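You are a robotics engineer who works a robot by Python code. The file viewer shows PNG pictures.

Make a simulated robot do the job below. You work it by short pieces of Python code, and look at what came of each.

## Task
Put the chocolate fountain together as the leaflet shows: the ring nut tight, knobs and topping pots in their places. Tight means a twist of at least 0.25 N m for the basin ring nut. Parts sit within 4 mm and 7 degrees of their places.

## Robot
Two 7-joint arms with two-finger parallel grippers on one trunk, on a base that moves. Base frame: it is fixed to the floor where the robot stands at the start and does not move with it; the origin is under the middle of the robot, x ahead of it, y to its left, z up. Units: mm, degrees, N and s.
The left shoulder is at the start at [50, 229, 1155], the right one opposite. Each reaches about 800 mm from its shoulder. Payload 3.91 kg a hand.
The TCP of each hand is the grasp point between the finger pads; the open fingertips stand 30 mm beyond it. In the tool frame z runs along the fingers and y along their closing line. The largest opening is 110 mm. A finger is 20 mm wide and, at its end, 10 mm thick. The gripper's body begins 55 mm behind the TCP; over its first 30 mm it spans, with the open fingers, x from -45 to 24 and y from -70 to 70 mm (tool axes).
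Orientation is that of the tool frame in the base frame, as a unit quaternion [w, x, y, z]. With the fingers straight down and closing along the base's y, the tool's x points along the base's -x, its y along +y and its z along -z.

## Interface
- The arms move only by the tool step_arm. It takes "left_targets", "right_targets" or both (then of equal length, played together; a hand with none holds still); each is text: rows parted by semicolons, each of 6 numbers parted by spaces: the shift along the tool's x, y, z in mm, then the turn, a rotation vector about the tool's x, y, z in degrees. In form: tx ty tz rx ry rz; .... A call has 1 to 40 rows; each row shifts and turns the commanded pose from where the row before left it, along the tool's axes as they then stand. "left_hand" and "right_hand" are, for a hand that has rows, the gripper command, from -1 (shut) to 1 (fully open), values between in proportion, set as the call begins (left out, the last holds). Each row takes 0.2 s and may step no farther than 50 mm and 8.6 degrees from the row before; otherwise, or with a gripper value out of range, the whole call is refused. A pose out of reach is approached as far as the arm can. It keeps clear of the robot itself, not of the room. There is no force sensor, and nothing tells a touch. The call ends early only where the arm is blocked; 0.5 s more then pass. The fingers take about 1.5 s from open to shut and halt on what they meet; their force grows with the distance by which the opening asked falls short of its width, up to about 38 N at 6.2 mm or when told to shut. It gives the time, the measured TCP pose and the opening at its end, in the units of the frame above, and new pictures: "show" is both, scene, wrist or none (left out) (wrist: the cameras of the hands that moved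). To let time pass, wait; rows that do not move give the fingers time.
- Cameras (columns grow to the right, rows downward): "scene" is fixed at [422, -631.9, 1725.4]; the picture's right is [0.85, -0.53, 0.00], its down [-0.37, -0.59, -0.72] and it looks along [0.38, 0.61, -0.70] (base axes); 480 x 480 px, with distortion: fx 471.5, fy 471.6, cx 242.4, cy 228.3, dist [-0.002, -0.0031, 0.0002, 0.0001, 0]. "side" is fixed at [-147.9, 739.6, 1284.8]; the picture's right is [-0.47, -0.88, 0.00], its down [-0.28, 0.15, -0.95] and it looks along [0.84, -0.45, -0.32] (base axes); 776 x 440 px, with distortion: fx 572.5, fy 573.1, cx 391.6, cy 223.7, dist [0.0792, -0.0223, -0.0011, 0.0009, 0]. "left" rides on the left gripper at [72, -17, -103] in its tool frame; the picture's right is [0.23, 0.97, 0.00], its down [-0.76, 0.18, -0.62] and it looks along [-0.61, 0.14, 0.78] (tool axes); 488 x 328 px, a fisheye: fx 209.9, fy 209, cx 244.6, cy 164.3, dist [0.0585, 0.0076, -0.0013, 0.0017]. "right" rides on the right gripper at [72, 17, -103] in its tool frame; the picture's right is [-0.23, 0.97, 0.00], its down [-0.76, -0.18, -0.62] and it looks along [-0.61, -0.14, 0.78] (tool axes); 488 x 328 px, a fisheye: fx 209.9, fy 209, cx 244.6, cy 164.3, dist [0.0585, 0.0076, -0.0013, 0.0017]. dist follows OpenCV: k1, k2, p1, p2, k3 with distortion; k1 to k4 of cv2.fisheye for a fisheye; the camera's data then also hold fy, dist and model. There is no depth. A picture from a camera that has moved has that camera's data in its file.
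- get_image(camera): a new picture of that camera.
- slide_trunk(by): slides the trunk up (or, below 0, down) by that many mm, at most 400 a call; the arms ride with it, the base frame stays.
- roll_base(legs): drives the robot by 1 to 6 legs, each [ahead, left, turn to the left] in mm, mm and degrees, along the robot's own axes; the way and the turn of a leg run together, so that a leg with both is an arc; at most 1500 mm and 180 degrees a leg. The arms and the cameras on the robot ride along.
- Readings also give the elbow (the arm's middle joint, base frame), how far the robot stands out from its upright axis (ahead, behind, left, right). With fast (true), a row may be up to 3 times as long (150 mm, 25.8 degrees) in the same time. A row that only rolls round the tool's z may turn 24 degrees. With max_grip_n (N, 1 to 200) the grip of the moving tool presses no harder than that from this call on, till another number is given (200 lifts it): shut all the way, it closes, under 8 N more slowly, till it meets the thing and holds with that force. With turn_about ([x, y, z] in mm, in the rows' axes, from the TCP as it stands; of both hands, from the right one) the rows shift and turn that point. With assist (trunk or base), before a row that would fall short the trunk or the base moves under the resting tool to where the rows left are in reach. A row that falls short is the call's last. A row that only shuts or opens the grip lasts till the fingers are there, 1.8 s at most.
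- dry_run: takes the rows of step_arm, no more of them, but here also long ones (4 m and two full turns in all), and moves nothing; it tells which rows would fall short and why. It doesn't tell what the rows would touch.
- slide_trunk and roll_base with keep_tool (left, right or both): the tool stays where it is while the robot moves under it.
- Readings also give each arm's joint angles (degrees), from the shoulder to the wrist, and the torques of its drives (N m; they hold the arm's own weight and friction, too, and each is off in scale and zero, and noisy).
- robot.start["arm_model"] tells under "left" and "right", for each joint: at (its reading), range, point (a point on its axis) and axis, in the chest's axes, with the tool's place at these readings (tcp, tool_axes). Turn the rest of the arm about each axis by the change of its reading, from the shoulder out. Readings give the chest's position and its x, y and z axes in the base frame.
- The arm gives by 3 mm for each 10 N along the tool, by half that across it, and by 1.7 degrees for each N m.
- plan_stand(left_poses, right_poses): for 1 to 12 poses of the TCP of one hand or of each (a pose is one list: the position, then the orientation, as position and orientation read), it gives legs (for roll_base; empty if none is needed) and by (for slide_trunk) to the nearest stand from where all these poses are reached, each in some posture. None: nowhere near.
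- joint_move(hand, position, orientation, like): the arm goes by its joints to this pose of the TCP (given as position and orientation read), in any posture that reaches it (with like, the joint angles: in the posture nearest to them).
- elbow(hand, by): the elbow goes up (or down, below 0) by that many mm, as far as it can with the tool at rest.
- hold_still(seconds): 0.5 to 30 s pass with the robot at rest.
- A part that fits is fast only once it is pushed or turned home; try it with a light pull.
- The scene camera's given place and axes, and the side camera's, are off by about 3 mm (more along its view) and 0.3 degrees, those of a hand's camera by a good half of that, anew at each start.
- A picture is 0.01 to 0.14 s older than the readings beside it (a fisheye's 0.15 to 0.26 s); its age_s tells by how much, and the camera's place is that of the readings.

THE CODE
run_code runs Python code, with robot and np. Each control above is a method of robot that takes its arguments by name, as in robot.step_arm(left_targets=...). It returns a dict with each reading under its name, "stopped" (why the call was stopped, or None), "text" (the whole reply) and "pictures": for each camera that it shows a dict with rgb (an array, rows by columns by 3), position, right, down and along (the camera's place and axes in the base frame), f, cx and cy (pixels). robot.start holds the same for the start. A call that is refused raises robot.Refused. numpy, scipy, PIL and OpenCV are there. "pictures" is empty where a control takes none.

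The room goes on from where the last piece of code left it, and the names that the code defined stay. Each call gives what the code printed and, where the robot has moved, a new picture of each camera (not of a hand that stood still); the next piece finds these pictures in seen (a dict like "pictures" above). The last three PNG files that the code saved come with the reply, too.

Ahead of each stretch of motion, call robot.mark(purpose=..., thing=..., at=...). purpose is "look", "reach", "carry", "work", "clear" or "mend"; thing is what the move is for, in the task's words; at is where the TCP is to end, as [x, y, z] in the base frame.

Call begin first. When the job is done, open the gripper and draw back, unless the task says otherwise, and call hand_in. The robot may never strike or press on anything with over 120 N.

Request:
begin()

```text
The code runs in /workdir/runs/start0.
time_s: 0.0
left_position: [319.9, 345.8, 1164.0]
left_orientation: [0.0, 0.0, 1.0, -0.001]
left_grip_width: 109.8
left_joint angles: [1.4, 118.3, 22.3, 116.7, 125.9, -96.1, 34.0]
left_joint torques: [4.57, 7.9, 4.28, -3.33, 0.05, 0.03, -0.01]
left_elbow: [64.7, 494.0, 1309.7]
right_position: [415.3, -21.4, 1217.0]
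right_orientation: [0.0, 0.0, 1.0, 0.0]
right_grip_width: 110.2
right_joint angles: [119.3, 14.3, -82.8, 81.0, -63.0, 107.5, -107.2]
right_joint torques: [13.95, 1.24, 5.45, -2.24, 0.14, 0.06, -0.23]
right_elbow: [313.5, -287.3, 1305.7]
trunk travel left (down, up): [-375.0, 128.0]
robot x, y, heading: [1.7, 0.4, -0.0]
stands out: [461.0, 295.0, 572.0, 349.0]
chest position: [0.4, 0.1, 1155.1]
chest axes: [[1.0, 0.0, 0.0], [0.0, 1.0, 0.0], [0.0, 0.0, 1.0]]
at 0 s; pictures: scene, right, left, side
```

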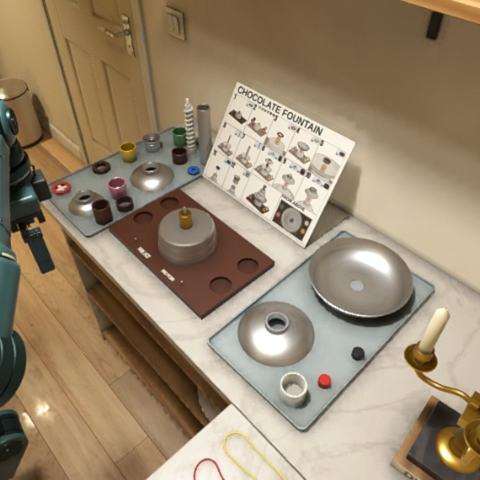

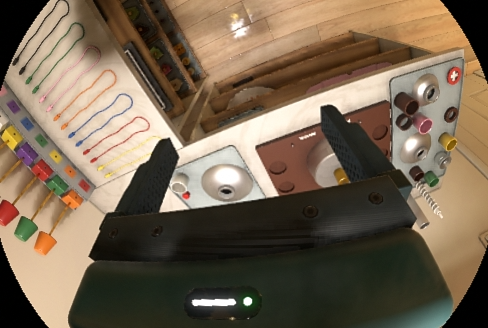

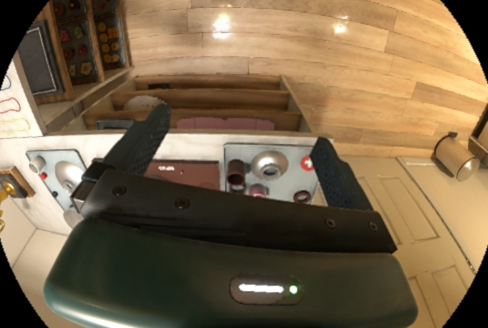

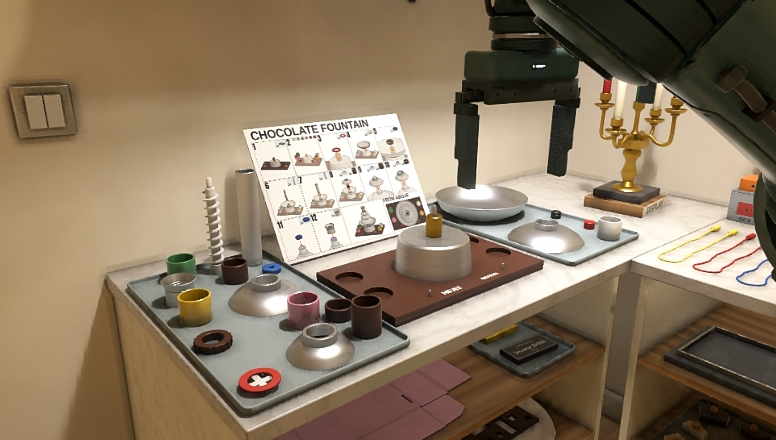

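```python
from PIL import Image
import cv2, json
print(robot.start.keys())
P=robot.start['pictures']
for k,v in P.items():
    print(k,{a:(b if a!='rgb' else b.shape) for a,b in v.items()})
print(robot.start['arm_model'])
def crop(im,box,s,name):
    x0,y0,x1,y1=box
    a=cv2.resize(np.ascontiguousarray(im[y0:y1,x0:x1]),None,fx=s,fy=s,interpolation=cv2.INTER_CUBIC)
    Image.fromarray(a).save(name)
crop(P['scene']['rgb'],(195,70,365,255),6,'a.png')
crop(P['side']['rgb'],(235,105,440,270),6,'b.png')
```

```text
dict_keys(['stopped', 'text', 'time_s', 'left_position', 'left_orientation', 'left_grip_width', 'left_joint angles', 'left_joint torques', 'left_elbow', 'right_position', 'right_orientation', 'right_grip_width', 'right_joint angles', 'right_joint torques', 'right_elbow', 'trunk travel left (down, up)', 'robot x, y, heading', 'stands out', 'chest position', 'chest axes', 'pictures', 'arm_model'])
scene {'position': array([ 422. , -631.9, 1725.4]), 'right': array([ 0.8508, -0.5255,  0.    ]), 'down': array([-0.3674, -0.5948, -0.7151]), 'along': array([ 0.3758,  0.6084, -0.6991]), 'f': 471.5, 'cx': 242.4, 'cy': 228.3, 'fy': 471.6, 'dist': array([-0.002 , -0.0031,  0.0002,  0.0001,  0.    ]), 'model': 'radial', 'age_s': 0.118, 'rgb': (480, 480, 3)}
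right {'position': array([ 344.5,   -3.8, 1319.1]), 'right': array([2.274e-01, 9.738e-01, 3.000e-04]), 'down': array([ 0.7614, -0.178 ,  0.6234]), 'along': array([ 0.6071, -0.1415, -0.782 ]), 'f': 209.9, 'cx': 244.6, 'cy': 164.3, 'fy': 209.0, 'dist': array([ 0.0585,  0.0076, -0.0013,  0.0017]), 'model': 'fisheye', 'age_s': 0.208, 'rgb': (328, 488, 3)}
left {'position': array([ 248.1,  329.3, 1266.4]), 'right': array([-0.2262,  0.9741, -0.0022]), 'down': array([0.7615, 0.1783, 0.6232]), 'along': array([ 0.6074,  0.1393, -0.782 ]), 'f': 209.9, 'cx': 244.6, 'cy': 164.3, 'fy': 209.0, 'dist': array([ 0.0585,  0.0076, -0.0013,  0.0017]), 'model': 'fisheye', 'age_s': 0.198, 'rgb': (328, 488, 3)}
side {'position': array([-147.9,  739.6, 1284.8]), 'right': array([-0.4718, -0.8817,  0.    ]), 'down': array([-0.2808,  0.1502, -0.9479]), 'along': array([ 0.8358, -0.4472, -0.3184]), 'f': 572.5, 'cx': 391.6, 'cy': 223.7, 'fy': 573.1, 'dist': array([ 0.0792, -0.0223, -0.0011,  0.0009,  0.    ]), 'model': 'radial', 'age_s': 0.107, 'rgb': (440, 776, 3)}
{'left': {'at': [1.43, 118.3, 22.29, 116.69, 125.94, -96.08, 34.02], 'range': [[-66.0, 170.0], [-23.0, 147.0], [-147.0, 147.0], [2.0, 144.0], [-164.0, 164.0], [-115.0, 115.0], [-172.0, 172.0]], 'point': [[50.0, 164.6, 0.0], [50.0, 229.0, 0.0], [48.9, 310.9, 44.1], [64.7, 498.4, 154.1], [151.8, 459.1, 175.9], [320.0, 345.6, 197.5], [320.0, 345.6, 142.5]], 'axis': [[0.0, -1.0, 0.0], [0.9997, 0.0, 0.0249], [0.0118, -0.8805, -0.4739], [0.3995, 0.4386, -0.805], [-0.8243, 0.5561, -0.106], [-0.5592, -0.829, -0.0001], [-0.0001, 0.0, 1.0]], 'slides': [False, False, False, False, False, False, False], 'tcp': [320.0, 345.7, 7.5], 'tool_axes': [[-1.0, -0.0003, -0.0001], [-0.0003, 1.0, 0.0], [0.0001, 0.0, -1.0]]}, 'right': {'at': [119.3, 14.32, -82.76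, 81.0, -63.04, 107.53, -107.23], 'range': [[-66.0, 170.0], [-23.0, 147.0], [-147.0, 147.0], [2.0, 144.0], [-164.0, 164.0], [-115.0, 115.0], [-172.0, 172.0]], 'point': [[50.0, -164.6, 0.0], [50.0, -229.0, 0.0], [128.6, -252.0, 44.1], [315.0, -286.4, 151.6], [358.3, -206.9, 189.1], [416.0, -21.1, 250.6], [416.0, -21.1, 195.6]], 'axis': [[0.0, -1.0, 0.0], [0.4893, 0.0, -0.8721], [0.845, -0.2473, 0.4741], [-0.5126, -0.1221, 0.8499], [0.2826, 0.9107, 0.3013], [-0.9551, 0.2964, -0.0001], [0.0001, 0.0001, -1.0]], 'slides': [False, False, False, False, False, False, False], 'tcp': [416.0, -21.1, 60.6], 'tool_axes': [[-1.0, 0.0002, -0.0001], [0.0002, 1.0, 0.0001], [0.0001, 0.0001, -1.0]]}}
at 0 s; pictures: a.png, b.png
```

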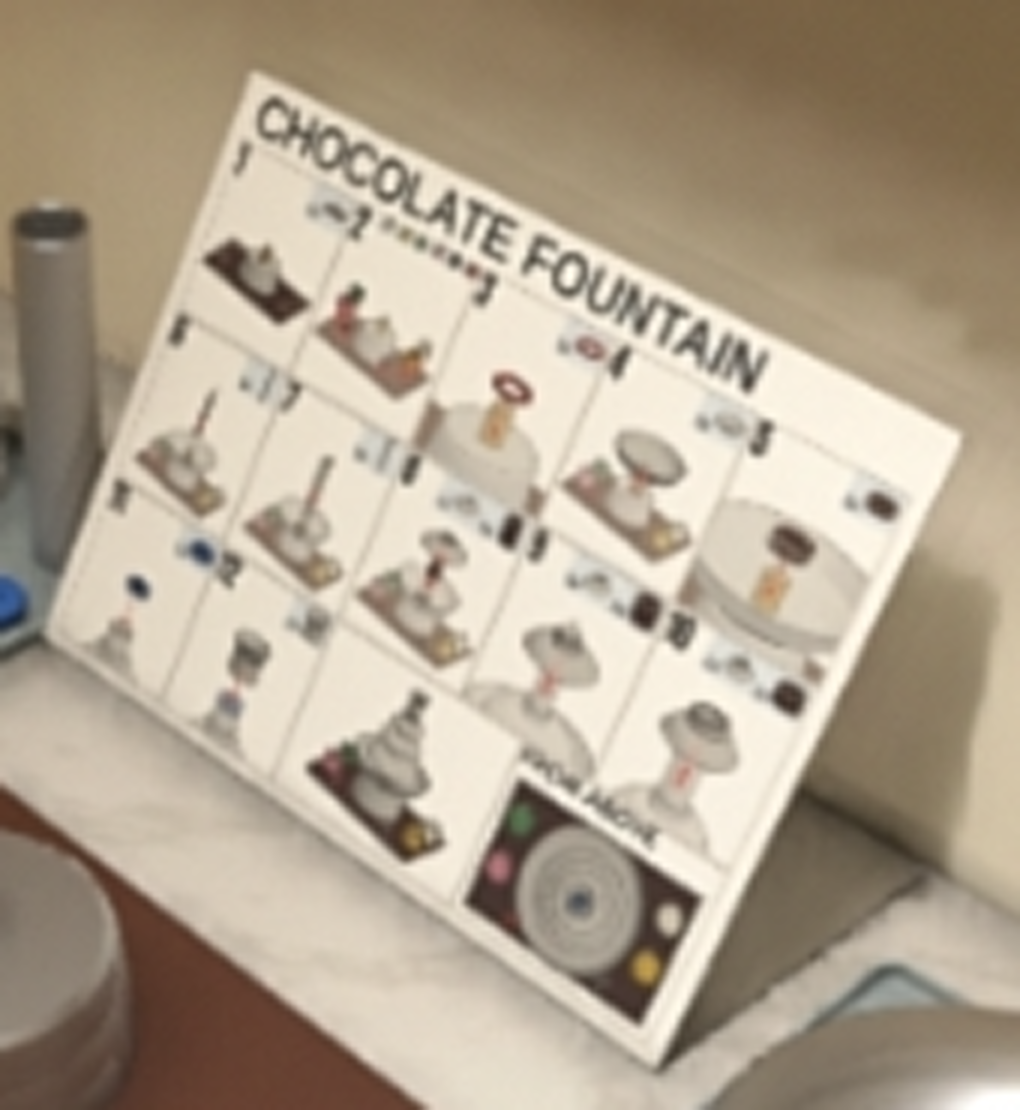

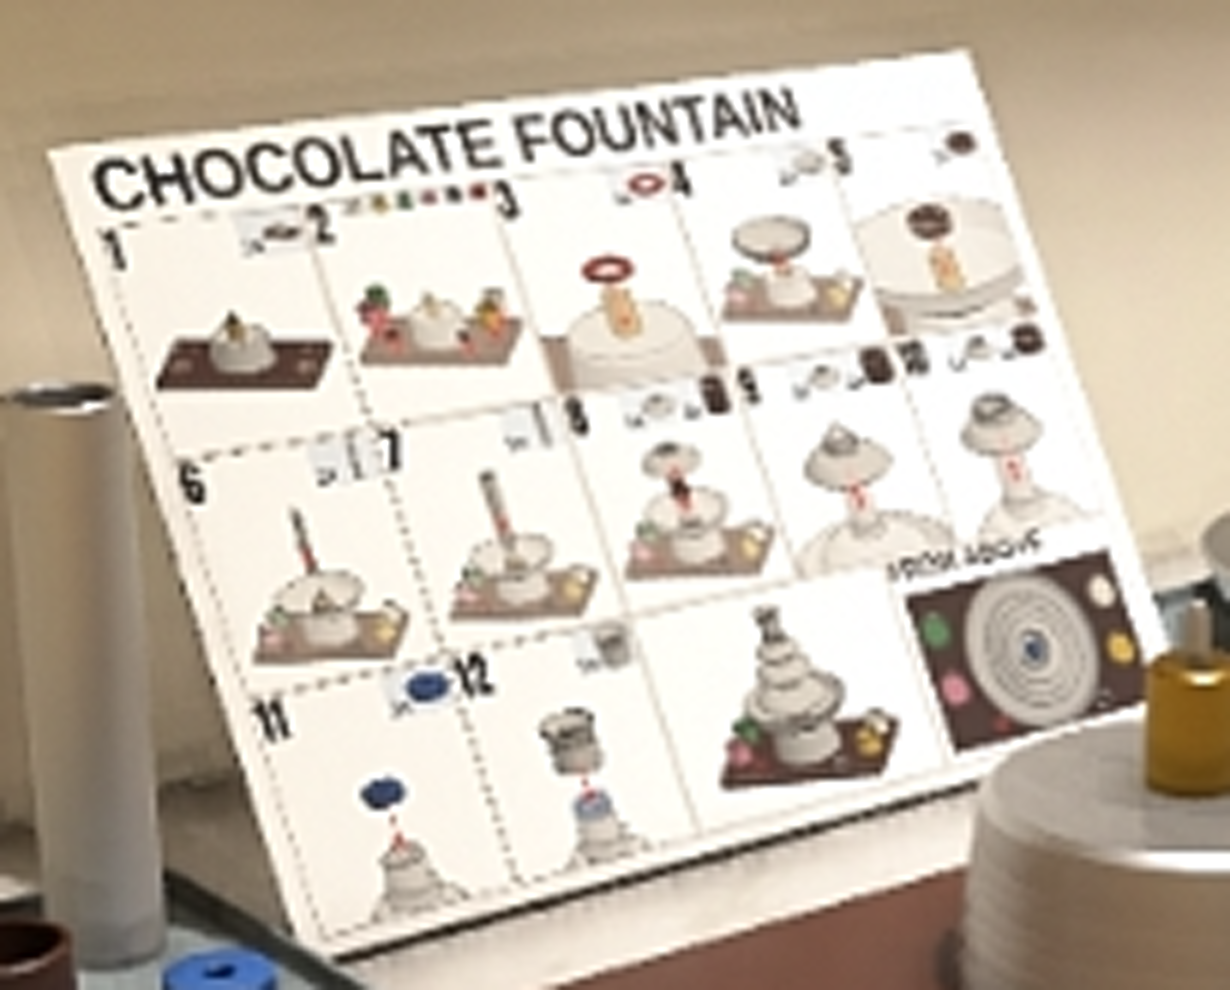

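```python
def avg(cam,n=8):
    L=[];
    for i in range(n):
        r=robot.get_image(camera=cam); p=r['pictures'][cam]; L.append(p['rgb'].astype(np.float32))
    q=dict(p); q['rgb']=np.clip(np.mean(L,0)+.5,0,255).astype(np.uint8); q['f32']=np.mean(L,0); return q
S0=avg('scene');D0=avg('side')
print(robot.get_image(camera='scene')['text'])
def cropg(im,box,s,name,step=10,pts=None):
    x0,y0,x1,y1=box
    a=cv2.resize(np.ascontiguousarray(im[y0:y1,x0:x1]),None,fx=s,fy=s,interpolation=cv2.INTER_CUBIC)
    a=np.ascontiguousarray(a)
    for x in range((x0//step+1)*step,x1,step):
        X=int((x-x0+.5)*s); cv2.line(a,(X,0),(X,8),(0,255,255),1)
        if x%(2*step)==0: cv2.putText(a,str(x),(X-12,20),0,.4,(0,255,255),1)
    for y in range((y0//step+1)*step,y1,step):
        Y=int((y-y0+.5)*s); cv2.line(a,(0,Y),(8,Y),(0,255,255),1)
        if y%(2*step)==0: cv2.putText(a,str(y),(10,Y+4),0,.4,(0,255,255),1)
    if pts is not None:
        for pp in pts:
            pp=np.asarray(pp).reshape(-1,2)
            for u,v in pp:
                if np.isfinite(u) and abs(u)<1e4 and abs(v)<1e4:
                    cv2.circle(a,(int(round((u-x0+.5)*s-.5)),int(round((v-y0+.5)*s-.5))),1,(0,255,0),-1)
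    Image.fromarray(a).save(name)
cropg(S0['rgb'],(40,85,230,245),6,'a.png')
cropg(D0['rgb'],(110,155,420,425),4,'b.png')
cropg(S0['rgb'],(200,220,450,440),5,'c.png')
```

```text
taken
at 0 s; pictures: a.png, b.png, c.png
```

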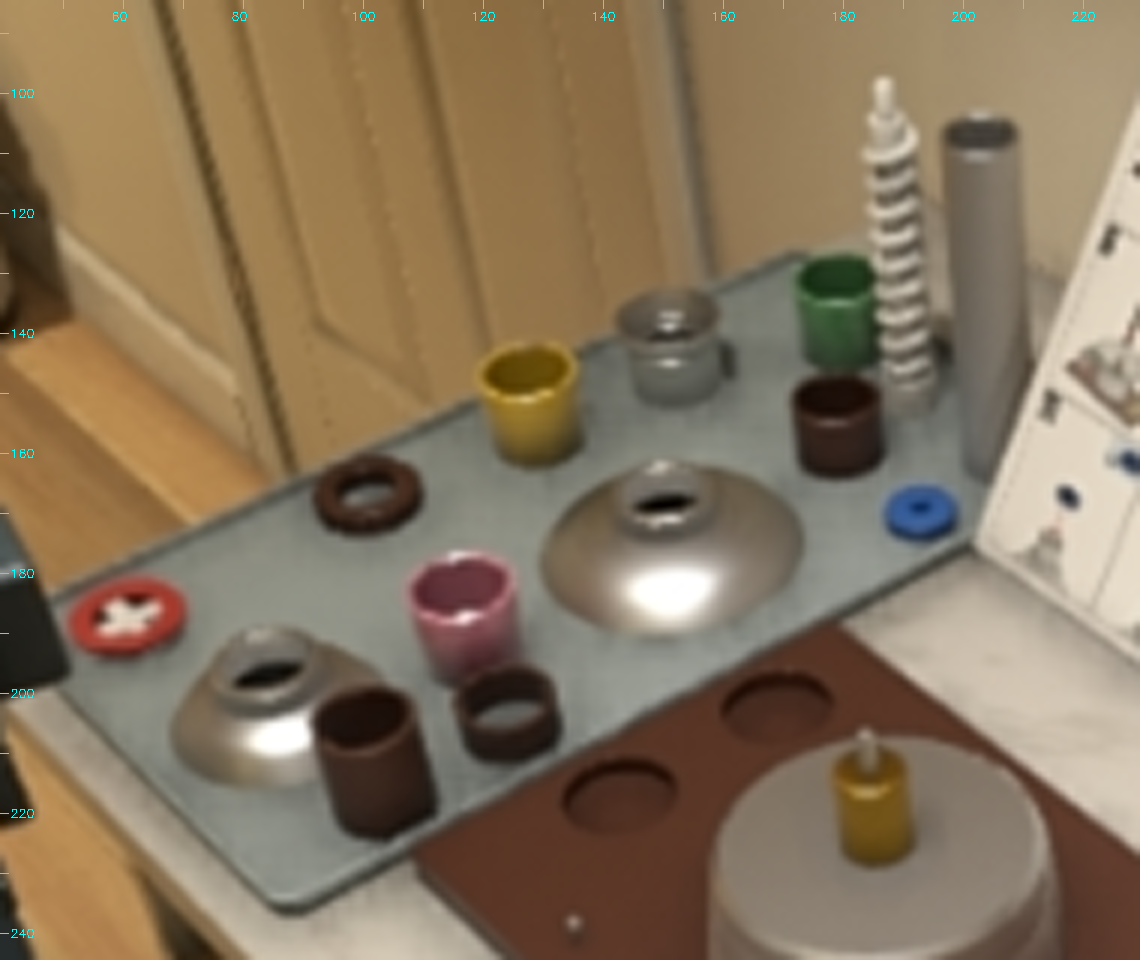

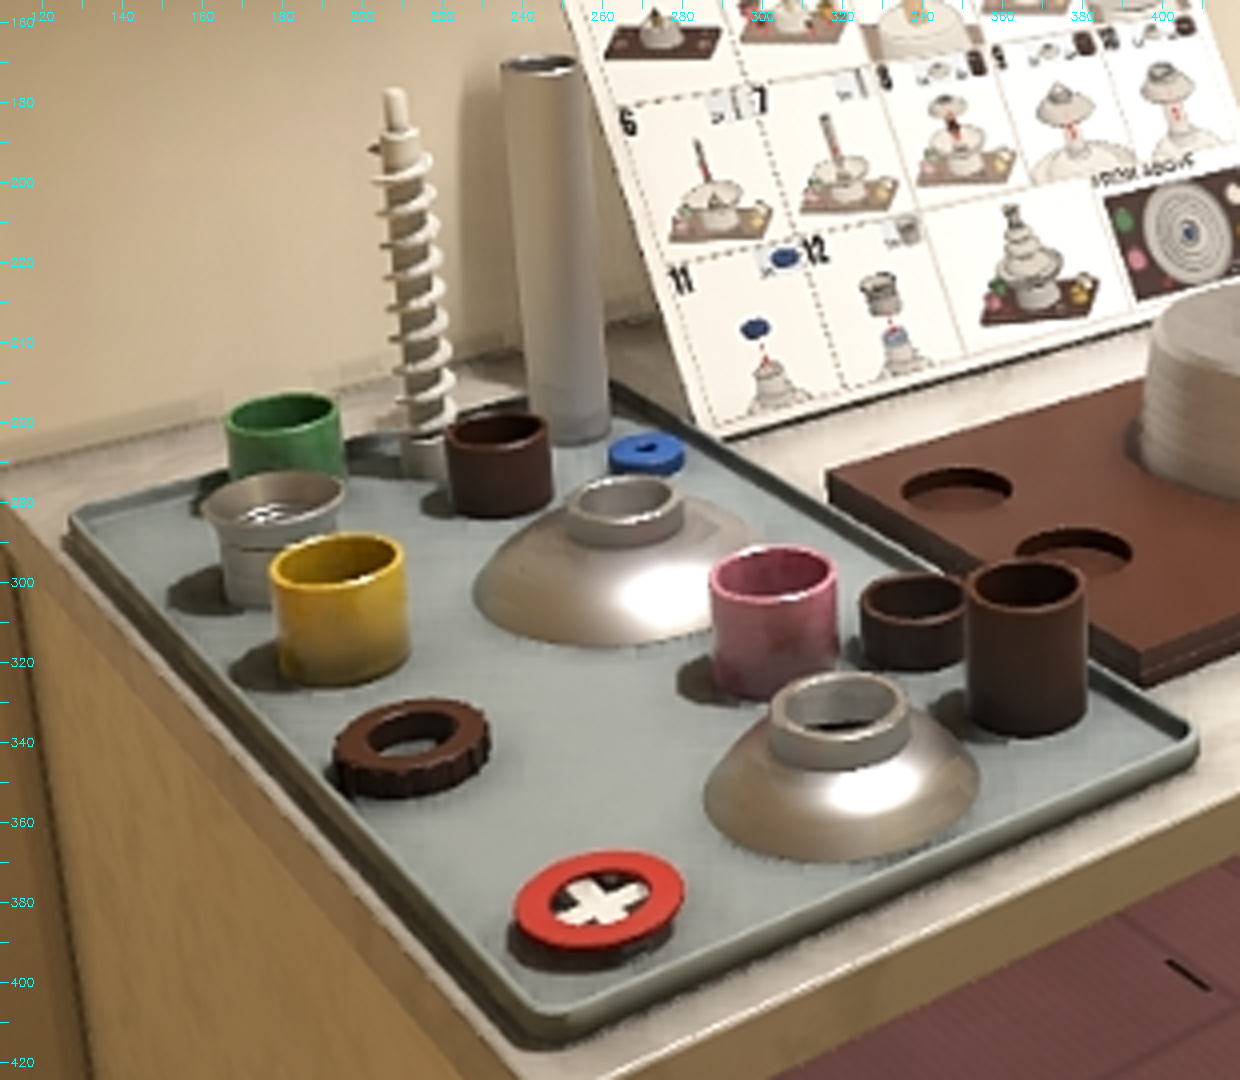

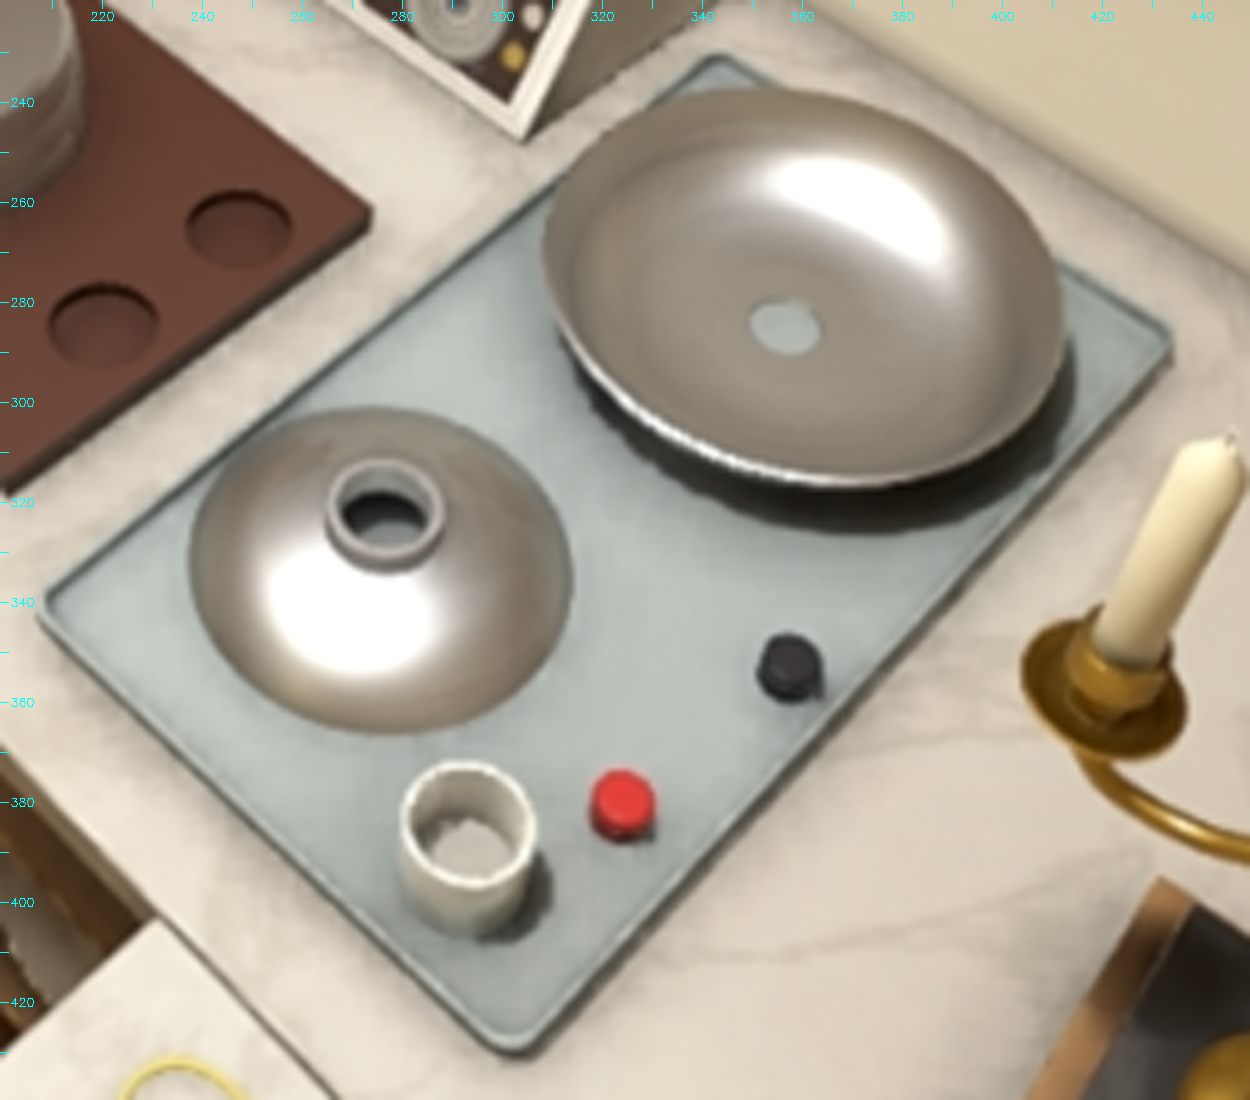

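```python
cropg(D0['rgb'],(305,175,650,335),4,'a.png')
cropg(S0['rgb'],(100,180,285,325),7,'b.png')
src=np.float32([[235+50/6,105+148/6],[235+968/6,105+50/6],[235+1160/6+6,105+645/6+18],[235+318/6,105+955/6]])-.5
W,H=1500,1200
M=cv2.getPerspectiveTransform(src,np.float32([[0,0],[W,0],[W,H],[0,H]]))
w=cv2.warpPerspective(D0['rgb'],M,(W,H),flags=cv2.INTER_LANCZOS4)
Image.fromarray(w).save('c.png')
```

```text
at 0 s; pictures: a.png, b.png, c.png
```

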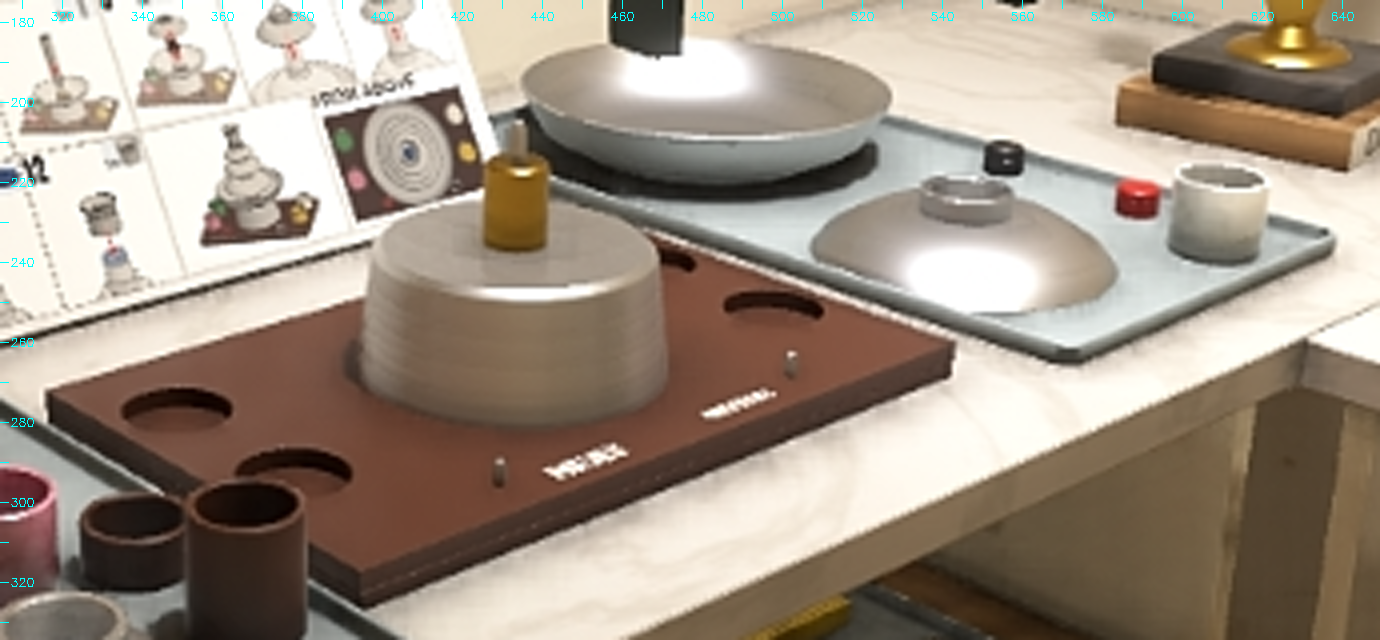

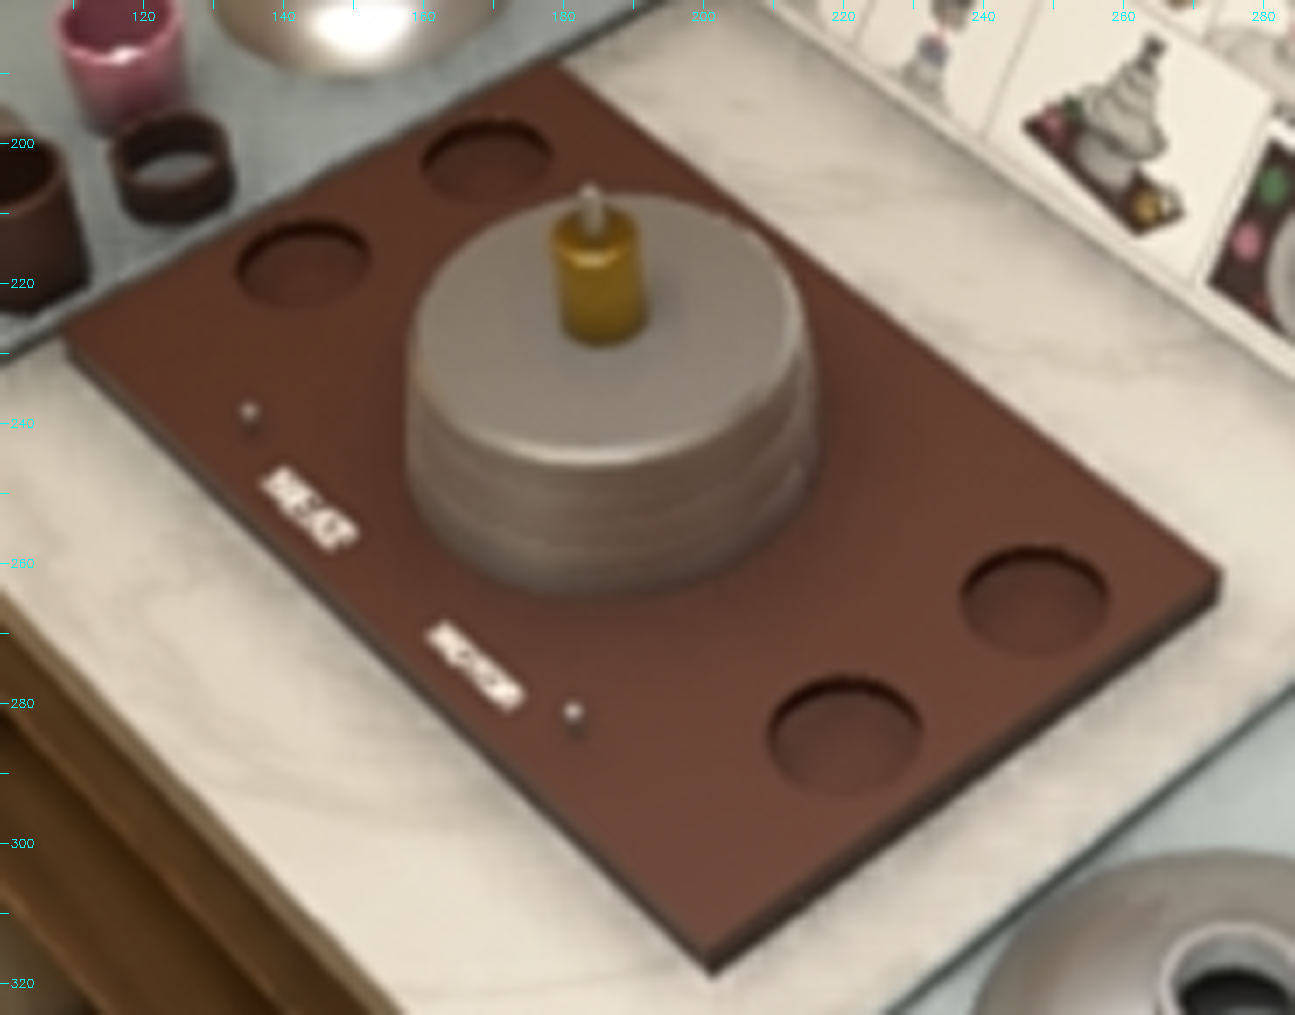

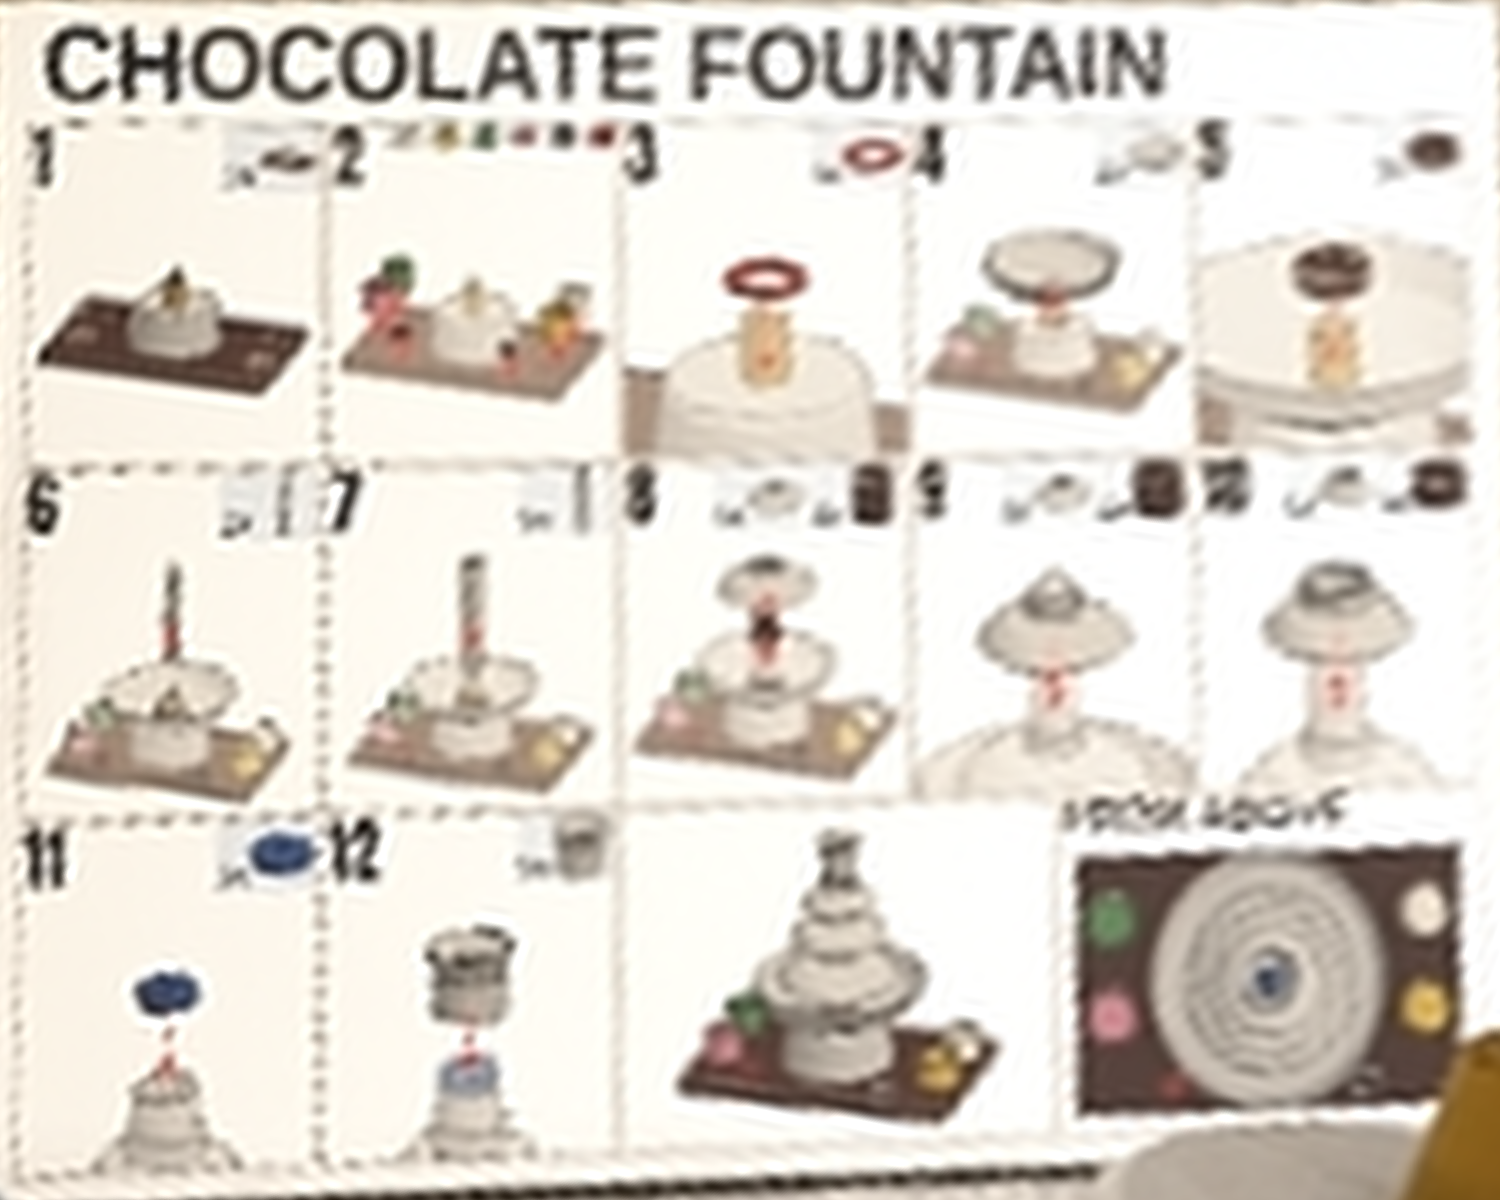

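```python
from scipy.spatial.transform import Rotation as Ro
from scipy.optimize import least_squares
np.set_printoptions(precision=1,suppress=True,linewidth=160)
def camR(c):
    R=np.array([c['right'],c['down'],c['along']],float)
    u,s,vt=np.linalg.svd(R); return u@vt
def proj(c,X):
    X=np.asarray(X,float); sh=X.shape[:-1]
    Y=(X.reshape(-1,3)-c['position'])@camR(c).T
    d=c['dist']
    if c['model']=='fisheye':
        r=np.hypot(Y[:,0],Y[:,1])+1e-12; th=np.arctan2(r,Y[:,2]); t2=th*th
        td=th*(1+d[0]*t2+d[1]*t2**2+d[2]*t2**3+d[3]*t2**4)
        x=Y[:,0]/r*td; y=Y[:,1]/r*td
    else:
        a=Y[:,0]/Y[:,2]; b=Y[:,1]/Y[:,2]; r2=a*a+b*b
        k=1+d[0]*r2+d[1]*r2**2+d[4]*r2**3
        x=a*k+2*d[2]*a*b+d[3]*(r2+2*a*a); y=b*k+d[2]*(r2+2*b*b)+2*d[3]*a*b
    return np.stack([x*c['f']+c['cx'],y*c['fy']+c['cy']],-1).reshape(sh+(2,))
def ray(c,uv):
    uv=np.asarray(uv,float).reshape(-1,2)
    x=(uv[:,0]-c['cx'])/c['f']; y=(uv[:,1]-c['cy'])/c['fy']; d=c['dist']
    if c['model']=='fisheye':
        td=np.hypot(x,y)+1e-12; th=td.copy()
        for i in range(30):
            t2=th*th; f=th*(1+d[0]*t2+d[1]*t2**2+d[2]*t2**3+d[3]*t2**4)-td
            th-=f/(1+3*d[0]*t2+5*d[1]*t2**2+7*d[2]*t2**3+9*d[3]*t2**4)
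        v=np.stack([x/td*np.sin(th),y/td*np.sin(th),np.cos(th)],-1)
    else:
        a,b=x.copy(),y.copy()
        for i in range(30):
            r2=a*a+b*b;k=1+d[0]*r2+d[1]*r2**2+d[4]*r2**3
            a,b=(x-2*d[2]*a*b-d[3]*(r2+2*a*a))/k,(y-d[2]*(r2+2*b*b)-2*d[3]*a*b)/k
        v=np.stack([a,b,np.ones_like(a)],-1); v/=np.linalg.norm(v,axis=1)[:,None]
    return v@camR(c)
def onz(c,uv,z):
    v=ray(c,uv); t=(z-c['position'][2])/v[:,2]; X=c['position']+v*t[:,None]
    return X[0] if len(X)==1 else X
def tri(obs):
    A=np.zeros((3,3));b=np.zeros(3)
    for c,uv in obs:
        v=ray(c,uv)[0];M=np.eye(3)-np.outer(v,v);A+=M;b+=M@c['position']
    X=np.linalg.solve(A,b)
    return X,[ (proj(c,X)-np.array(uv)) for c,uv in obs]
def px(box,s,X,Y): return (box[0]+(X+.5)/s-.5,box[1]+(Y+.5)/s-.5)
sa=lambda X,Y:px((40,85),6,X,Y); db=lambda X,Y:px((110,155),4,X,Y); sc=lambda X,Y:px((200,220),5,X,Y)
da=lambda X,Y:px((305,175),4,X,Y); sb=lambda X,Y:px((100,180),7,X,Y)
pairs={
'gasket':(sa(128,614),db(599,898)),
'nut':(sa(368,487),db(412,737)),
'yellow':(sa(529,370),db(337,562)),
'pink':(sa(461,584),db(773,572)),
'green':(sa(840,277),db(282,413)),
'crown':(sa(668,317),db(273,498)),
'spM':(sa(836,398),db(497,431)),
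'spS':(sa(506,696),db(912,598)),
'spL':(sa(365,716),db(1024,583)),
'tierS':(sa(265,658),db(838,704)),
'tierM':(sa(665,488),db(625,498)),
'blue':(sa(920,508),db(646,449)),
'tube':(sa(980,132),db(538,65)),
'auger':(sa(883,80),db(394,91)),
'tierL':(sc(384,508),da(966,187)),
'white':(sc(467,823),da(1222,177)),
'red':(sc(623,798),da(1137,187)),
'black':(sc(790,661),da(1004,148)),
'basin':(sc(804,288),da(706,90)),
'post':(sb(594,238),da(516,163)),
'shaft':(sb(590,189),da(517,124)),
'pinH':(sb(249,411),da(499,461)),
'pinM':(sb(573,711),da(791,354)),
'hG':(sb(486,160),da(177,408)),
'hP':(sb(303,264),da(294,470)),
'hY':(sb(845,735),da(774,306)),
'c_nl':(sb(62,333),da(362,573)),
'c_fl':(sb(556,60),da(48,391)),
'c_nr':(sb(711,950),da(954,343)),
}
for k,(a,b) in pairs.items():
    X,e=tri([(S0,a),(D0,b)]); print(k,X,e)
```

```text
gasket [534.9 578.3 833.5] [array([ 0. , -0.1]), array([0.2, 0.2])]
nut [671.  612.1 836.1] [array([ 0., -0.]), array([0., 0.])]
yellow [768.7 618.8 869.8] [array([ 0. , -0.1]), array([0.1, 0.1])]
pink [672.8 465.5 870.7] [array([-0.,  0.]), array([-0. , -0.1])]
green [947.2 611.7 870.8] [array([ 0. , -0.1]), array([0.2, 0.2])]
crown [852.9 630.5 867.5] [array([ 0. , -0.2]), array([0.3, 0.3])]
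spM [900.  522.9 861.1] [array([ 0. , -0.1]), array([0.1, 0.2])]
spS [668.  406.2 846.4] [array([ 0. , -0.2]), array([0.2, 0.3])]
spL [598.9 386.9 879.4] [array([-0.,  0.]), array([-0.1, -0.1])]
tierS [576.8 475.1 859.8] [array([-0. ,  0.1]), array([-0.1, -0.1])]
tierM [790.  493.2 863.7] [array([-0. ,  0.1]), array([-0.1, -0.2])]
blue [909.1 448.9 833.4] [array([ 0. , -0.2]), array([0.2, 0.2])]
tube [ 969.1  472.2 1021.1] [array([ 0. , -0.1]), array([0.1, 0.2])]
auger [ 953.   544.2 1019.7] [array([-0. , -0.1]), array([0.1, 0.2])]
tierL [ 794.8 -168.6  867.1] [array([ 0., -0.]), array([0., 0.])]
white [ 737.7 -307.   868.7] [array([-0.2,  0.4]), array([-0.3, -0.2])]
red [ 809.2 -320.   839.4] [array([-0.1,  0.2]), array([-0.1, -0.1])]
black [ 909.3 -307.8  838.8] [array([-0. ,  0.2]), array([-0.1, -0.1])]
basin [1038.1 -167.3  863. ] [array([ 0.2, -0.8]), array([0.5, 0.5])]
post [748.6 166.6 944.9] [array([ 0.1, -0.3]), array([0.3, 0.3])]
shaft [749.1 167.3 965.6] [array([-0. ,  0.2]), array([-0.1, -0.2])]
pinH [635.7 244.4 850.7] [array([ 0., -0.]), array([0.1, 0.1])]
pinM [674.   52.4 850.6] [array([-0. ,  0.1]), array([-0.1, -0.1])]
hG [775.5 337.6 840.8] [array([ 0. , -0.1]), array([0.1, 0.2])]
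hP [687.9 319.4 840.8] [array([ 0.1, -0.2]), array([0.2, 0.3])]
hY [751.    1.8 840.4] [array([-0.1,  0.2]), array([-0.2, -0.2])]
c_nl [594.1 335.6 837.3] [array([ 0.1, -0.2]), array([0.2, 0.2])]
c_fl [828.9 382.6 838.5] [array([ 0. , -0.1]), array([0.1, 0.1])]
c_nr [671.2 -50.5 837.9] [array([-0.1,  0.1]), array([-0.1, -0.1])]
at 0 s; pictures: none, as the robot has not moved
```

```python
cropg(S0['rgb'],(0,0,480,480),2.5,'a.png',step=20)
cropg(D0['rgb'],(0,0,776,440),2,'b.png',step=20)
cropg(P['right']['rgb'],(0,0,488,328),3,'c.png',step=20)
ang=np.radians(11.3)
Rc=Ro.from_euler('z',ang).as_matrix()
def uvz(X): return np.asarray(X)@Rc
def xyz(U): return np.asarray(U,float)@Rc.T
print('corner table2',tri([(S0,sc(158,917)),(D0,da(1305,340))]))
for k,(a,b) in pairs.items():
    X,e=tri([(S0,a),(D0,b)]); print(k,uvz(X))
for p in [sc(0,765),sc(158,917),sb(0,590),sb(400,1010),sa(10,705)]: print('edge',uvz(onz(S0,p,820)))
for p in [db(580,1078),db(1235,812),db(0,510),da(640,635),da(1300,340)]: print('edgeD',uvz(onz(D0,p,820)))
for p in [(231,403),(150,478),(305,479)]: print('t2',uvz(onz(S0,p,820)))
for p in [(240,82),(355,141),(303,247),(202,176)]: print(p)
print('leaf',uvz(tri([(S0,(195+252/6,70+72/6)),(D0,(235+50/6,105+148/6))])[0]),uvz(tri([(S0,(195+960/6,70+435/6)),(D0,(235+968/6,105+50/6))])[0]),uvz(tri([(S0,(195+45/6,70+635/6)),(D0,(235+318/6,105+955/6))])[0]))
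qd=[0,0,1,0]
for pos in [[947,612,880],[1038,-60,880],[749,167,950],[969,472,1000]]:
    try:
        r=robot.plan_stand(left_poses=[pos+qd]); print(pos,r['text'])
    except Exception as e: print(e)
```

```text
corner table2 (array([ 627.9, -255. ,  816.7]), [array([-0.3,  0.5]), array([-0.5, -0.3])])
gasket [637.9 462.3 833.5]
nut [777.9 468.8 836.1]
yellow [875.1 456.1 869.8]
pink [750.9 324.6 870.7]
green [1048.7  414.2  870.8]
crown [959.9 451.2 867.5]
spM [985.1 336.4 861.1]
spS [734.6 267.5 846.4]
spL [663.1 262.1 879.4]
tierS [658.7 352.8 859.8]
tierM [871.3 328.8 863.7]
blue [979.4 262.1 833.4]
tube [1042.8  273.1 1021.1]
auger [1041.2  346.9 1019.7]
tierL [ 746.4 -321.1  867.1]
white [ 663.2 -445.6  868.7]
red [ 730.8 -472.4  839.4]
black [ 831.3 -480.   838.8]
basin [ 985.2 -367.5  863. ]
post [766.8  16.7 944.9]
shaft [767.3  17.3 965.6]
pinH [671.3 115.1 850.7]
pinM [671.2 -80.7 850.6]
hG [826.7 179.1 840.8]
hP [737.1 178.4 840.8]
hY [ 736.8 -145.4  840.4]
c_nl [648.4 212.7 837.3]
c_fl [887.8 212.7 838.5]
c_nr [ 648.3 -181.   837.9]
edge [ 561.7 -279.7  820. ]
edge [ 565.8 -373.8  820. ]
edge [566.7 128.6 820. ]
edge [ 566.9 -119.5  820. ]
edge [567.5 454.8 820. ]
edgeD [573.4 502.7 820. ]
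edgeD [556.1 244.6 820. ]
edgeD [1140.4  520.7  820. ]
edgeD [562.6 138.  820. ]
edgeD [ 562.  -362.6  820. ]
t2 [ 565.5 -373.6  820. ]
t2 [ 367.  -378.2  820. ]
t2 [ 567.8 -567.8  820. ]
(240, 82)
(355, 141)
(303, 247)
(202, 176)
leaf [1133.4  224.7 1085. ] [1132.3 -192.9 1085.3] [984.1 221.8 827.5]
[947, 612, 880] legs: [[225.0, 375.0, 0.0], [0.0, 0.0, -60.0]]
by: -100.0
[1038, -60, 880] legs: [[300.0, 0.0, 0.0], [0.0, 0.0, -90.0]]
by: -100.0
[749, 167, 950] legs: [[225.0, 0.0, 0.0]]
by: 0.0
[969, 472, 1000] legs: [[225.0, 375.0, 0.0], [0.0, 0.0, -60.0]]
by: 0.0
at 0 s; pictures: scene, side, a.png, b.png, c.png
```

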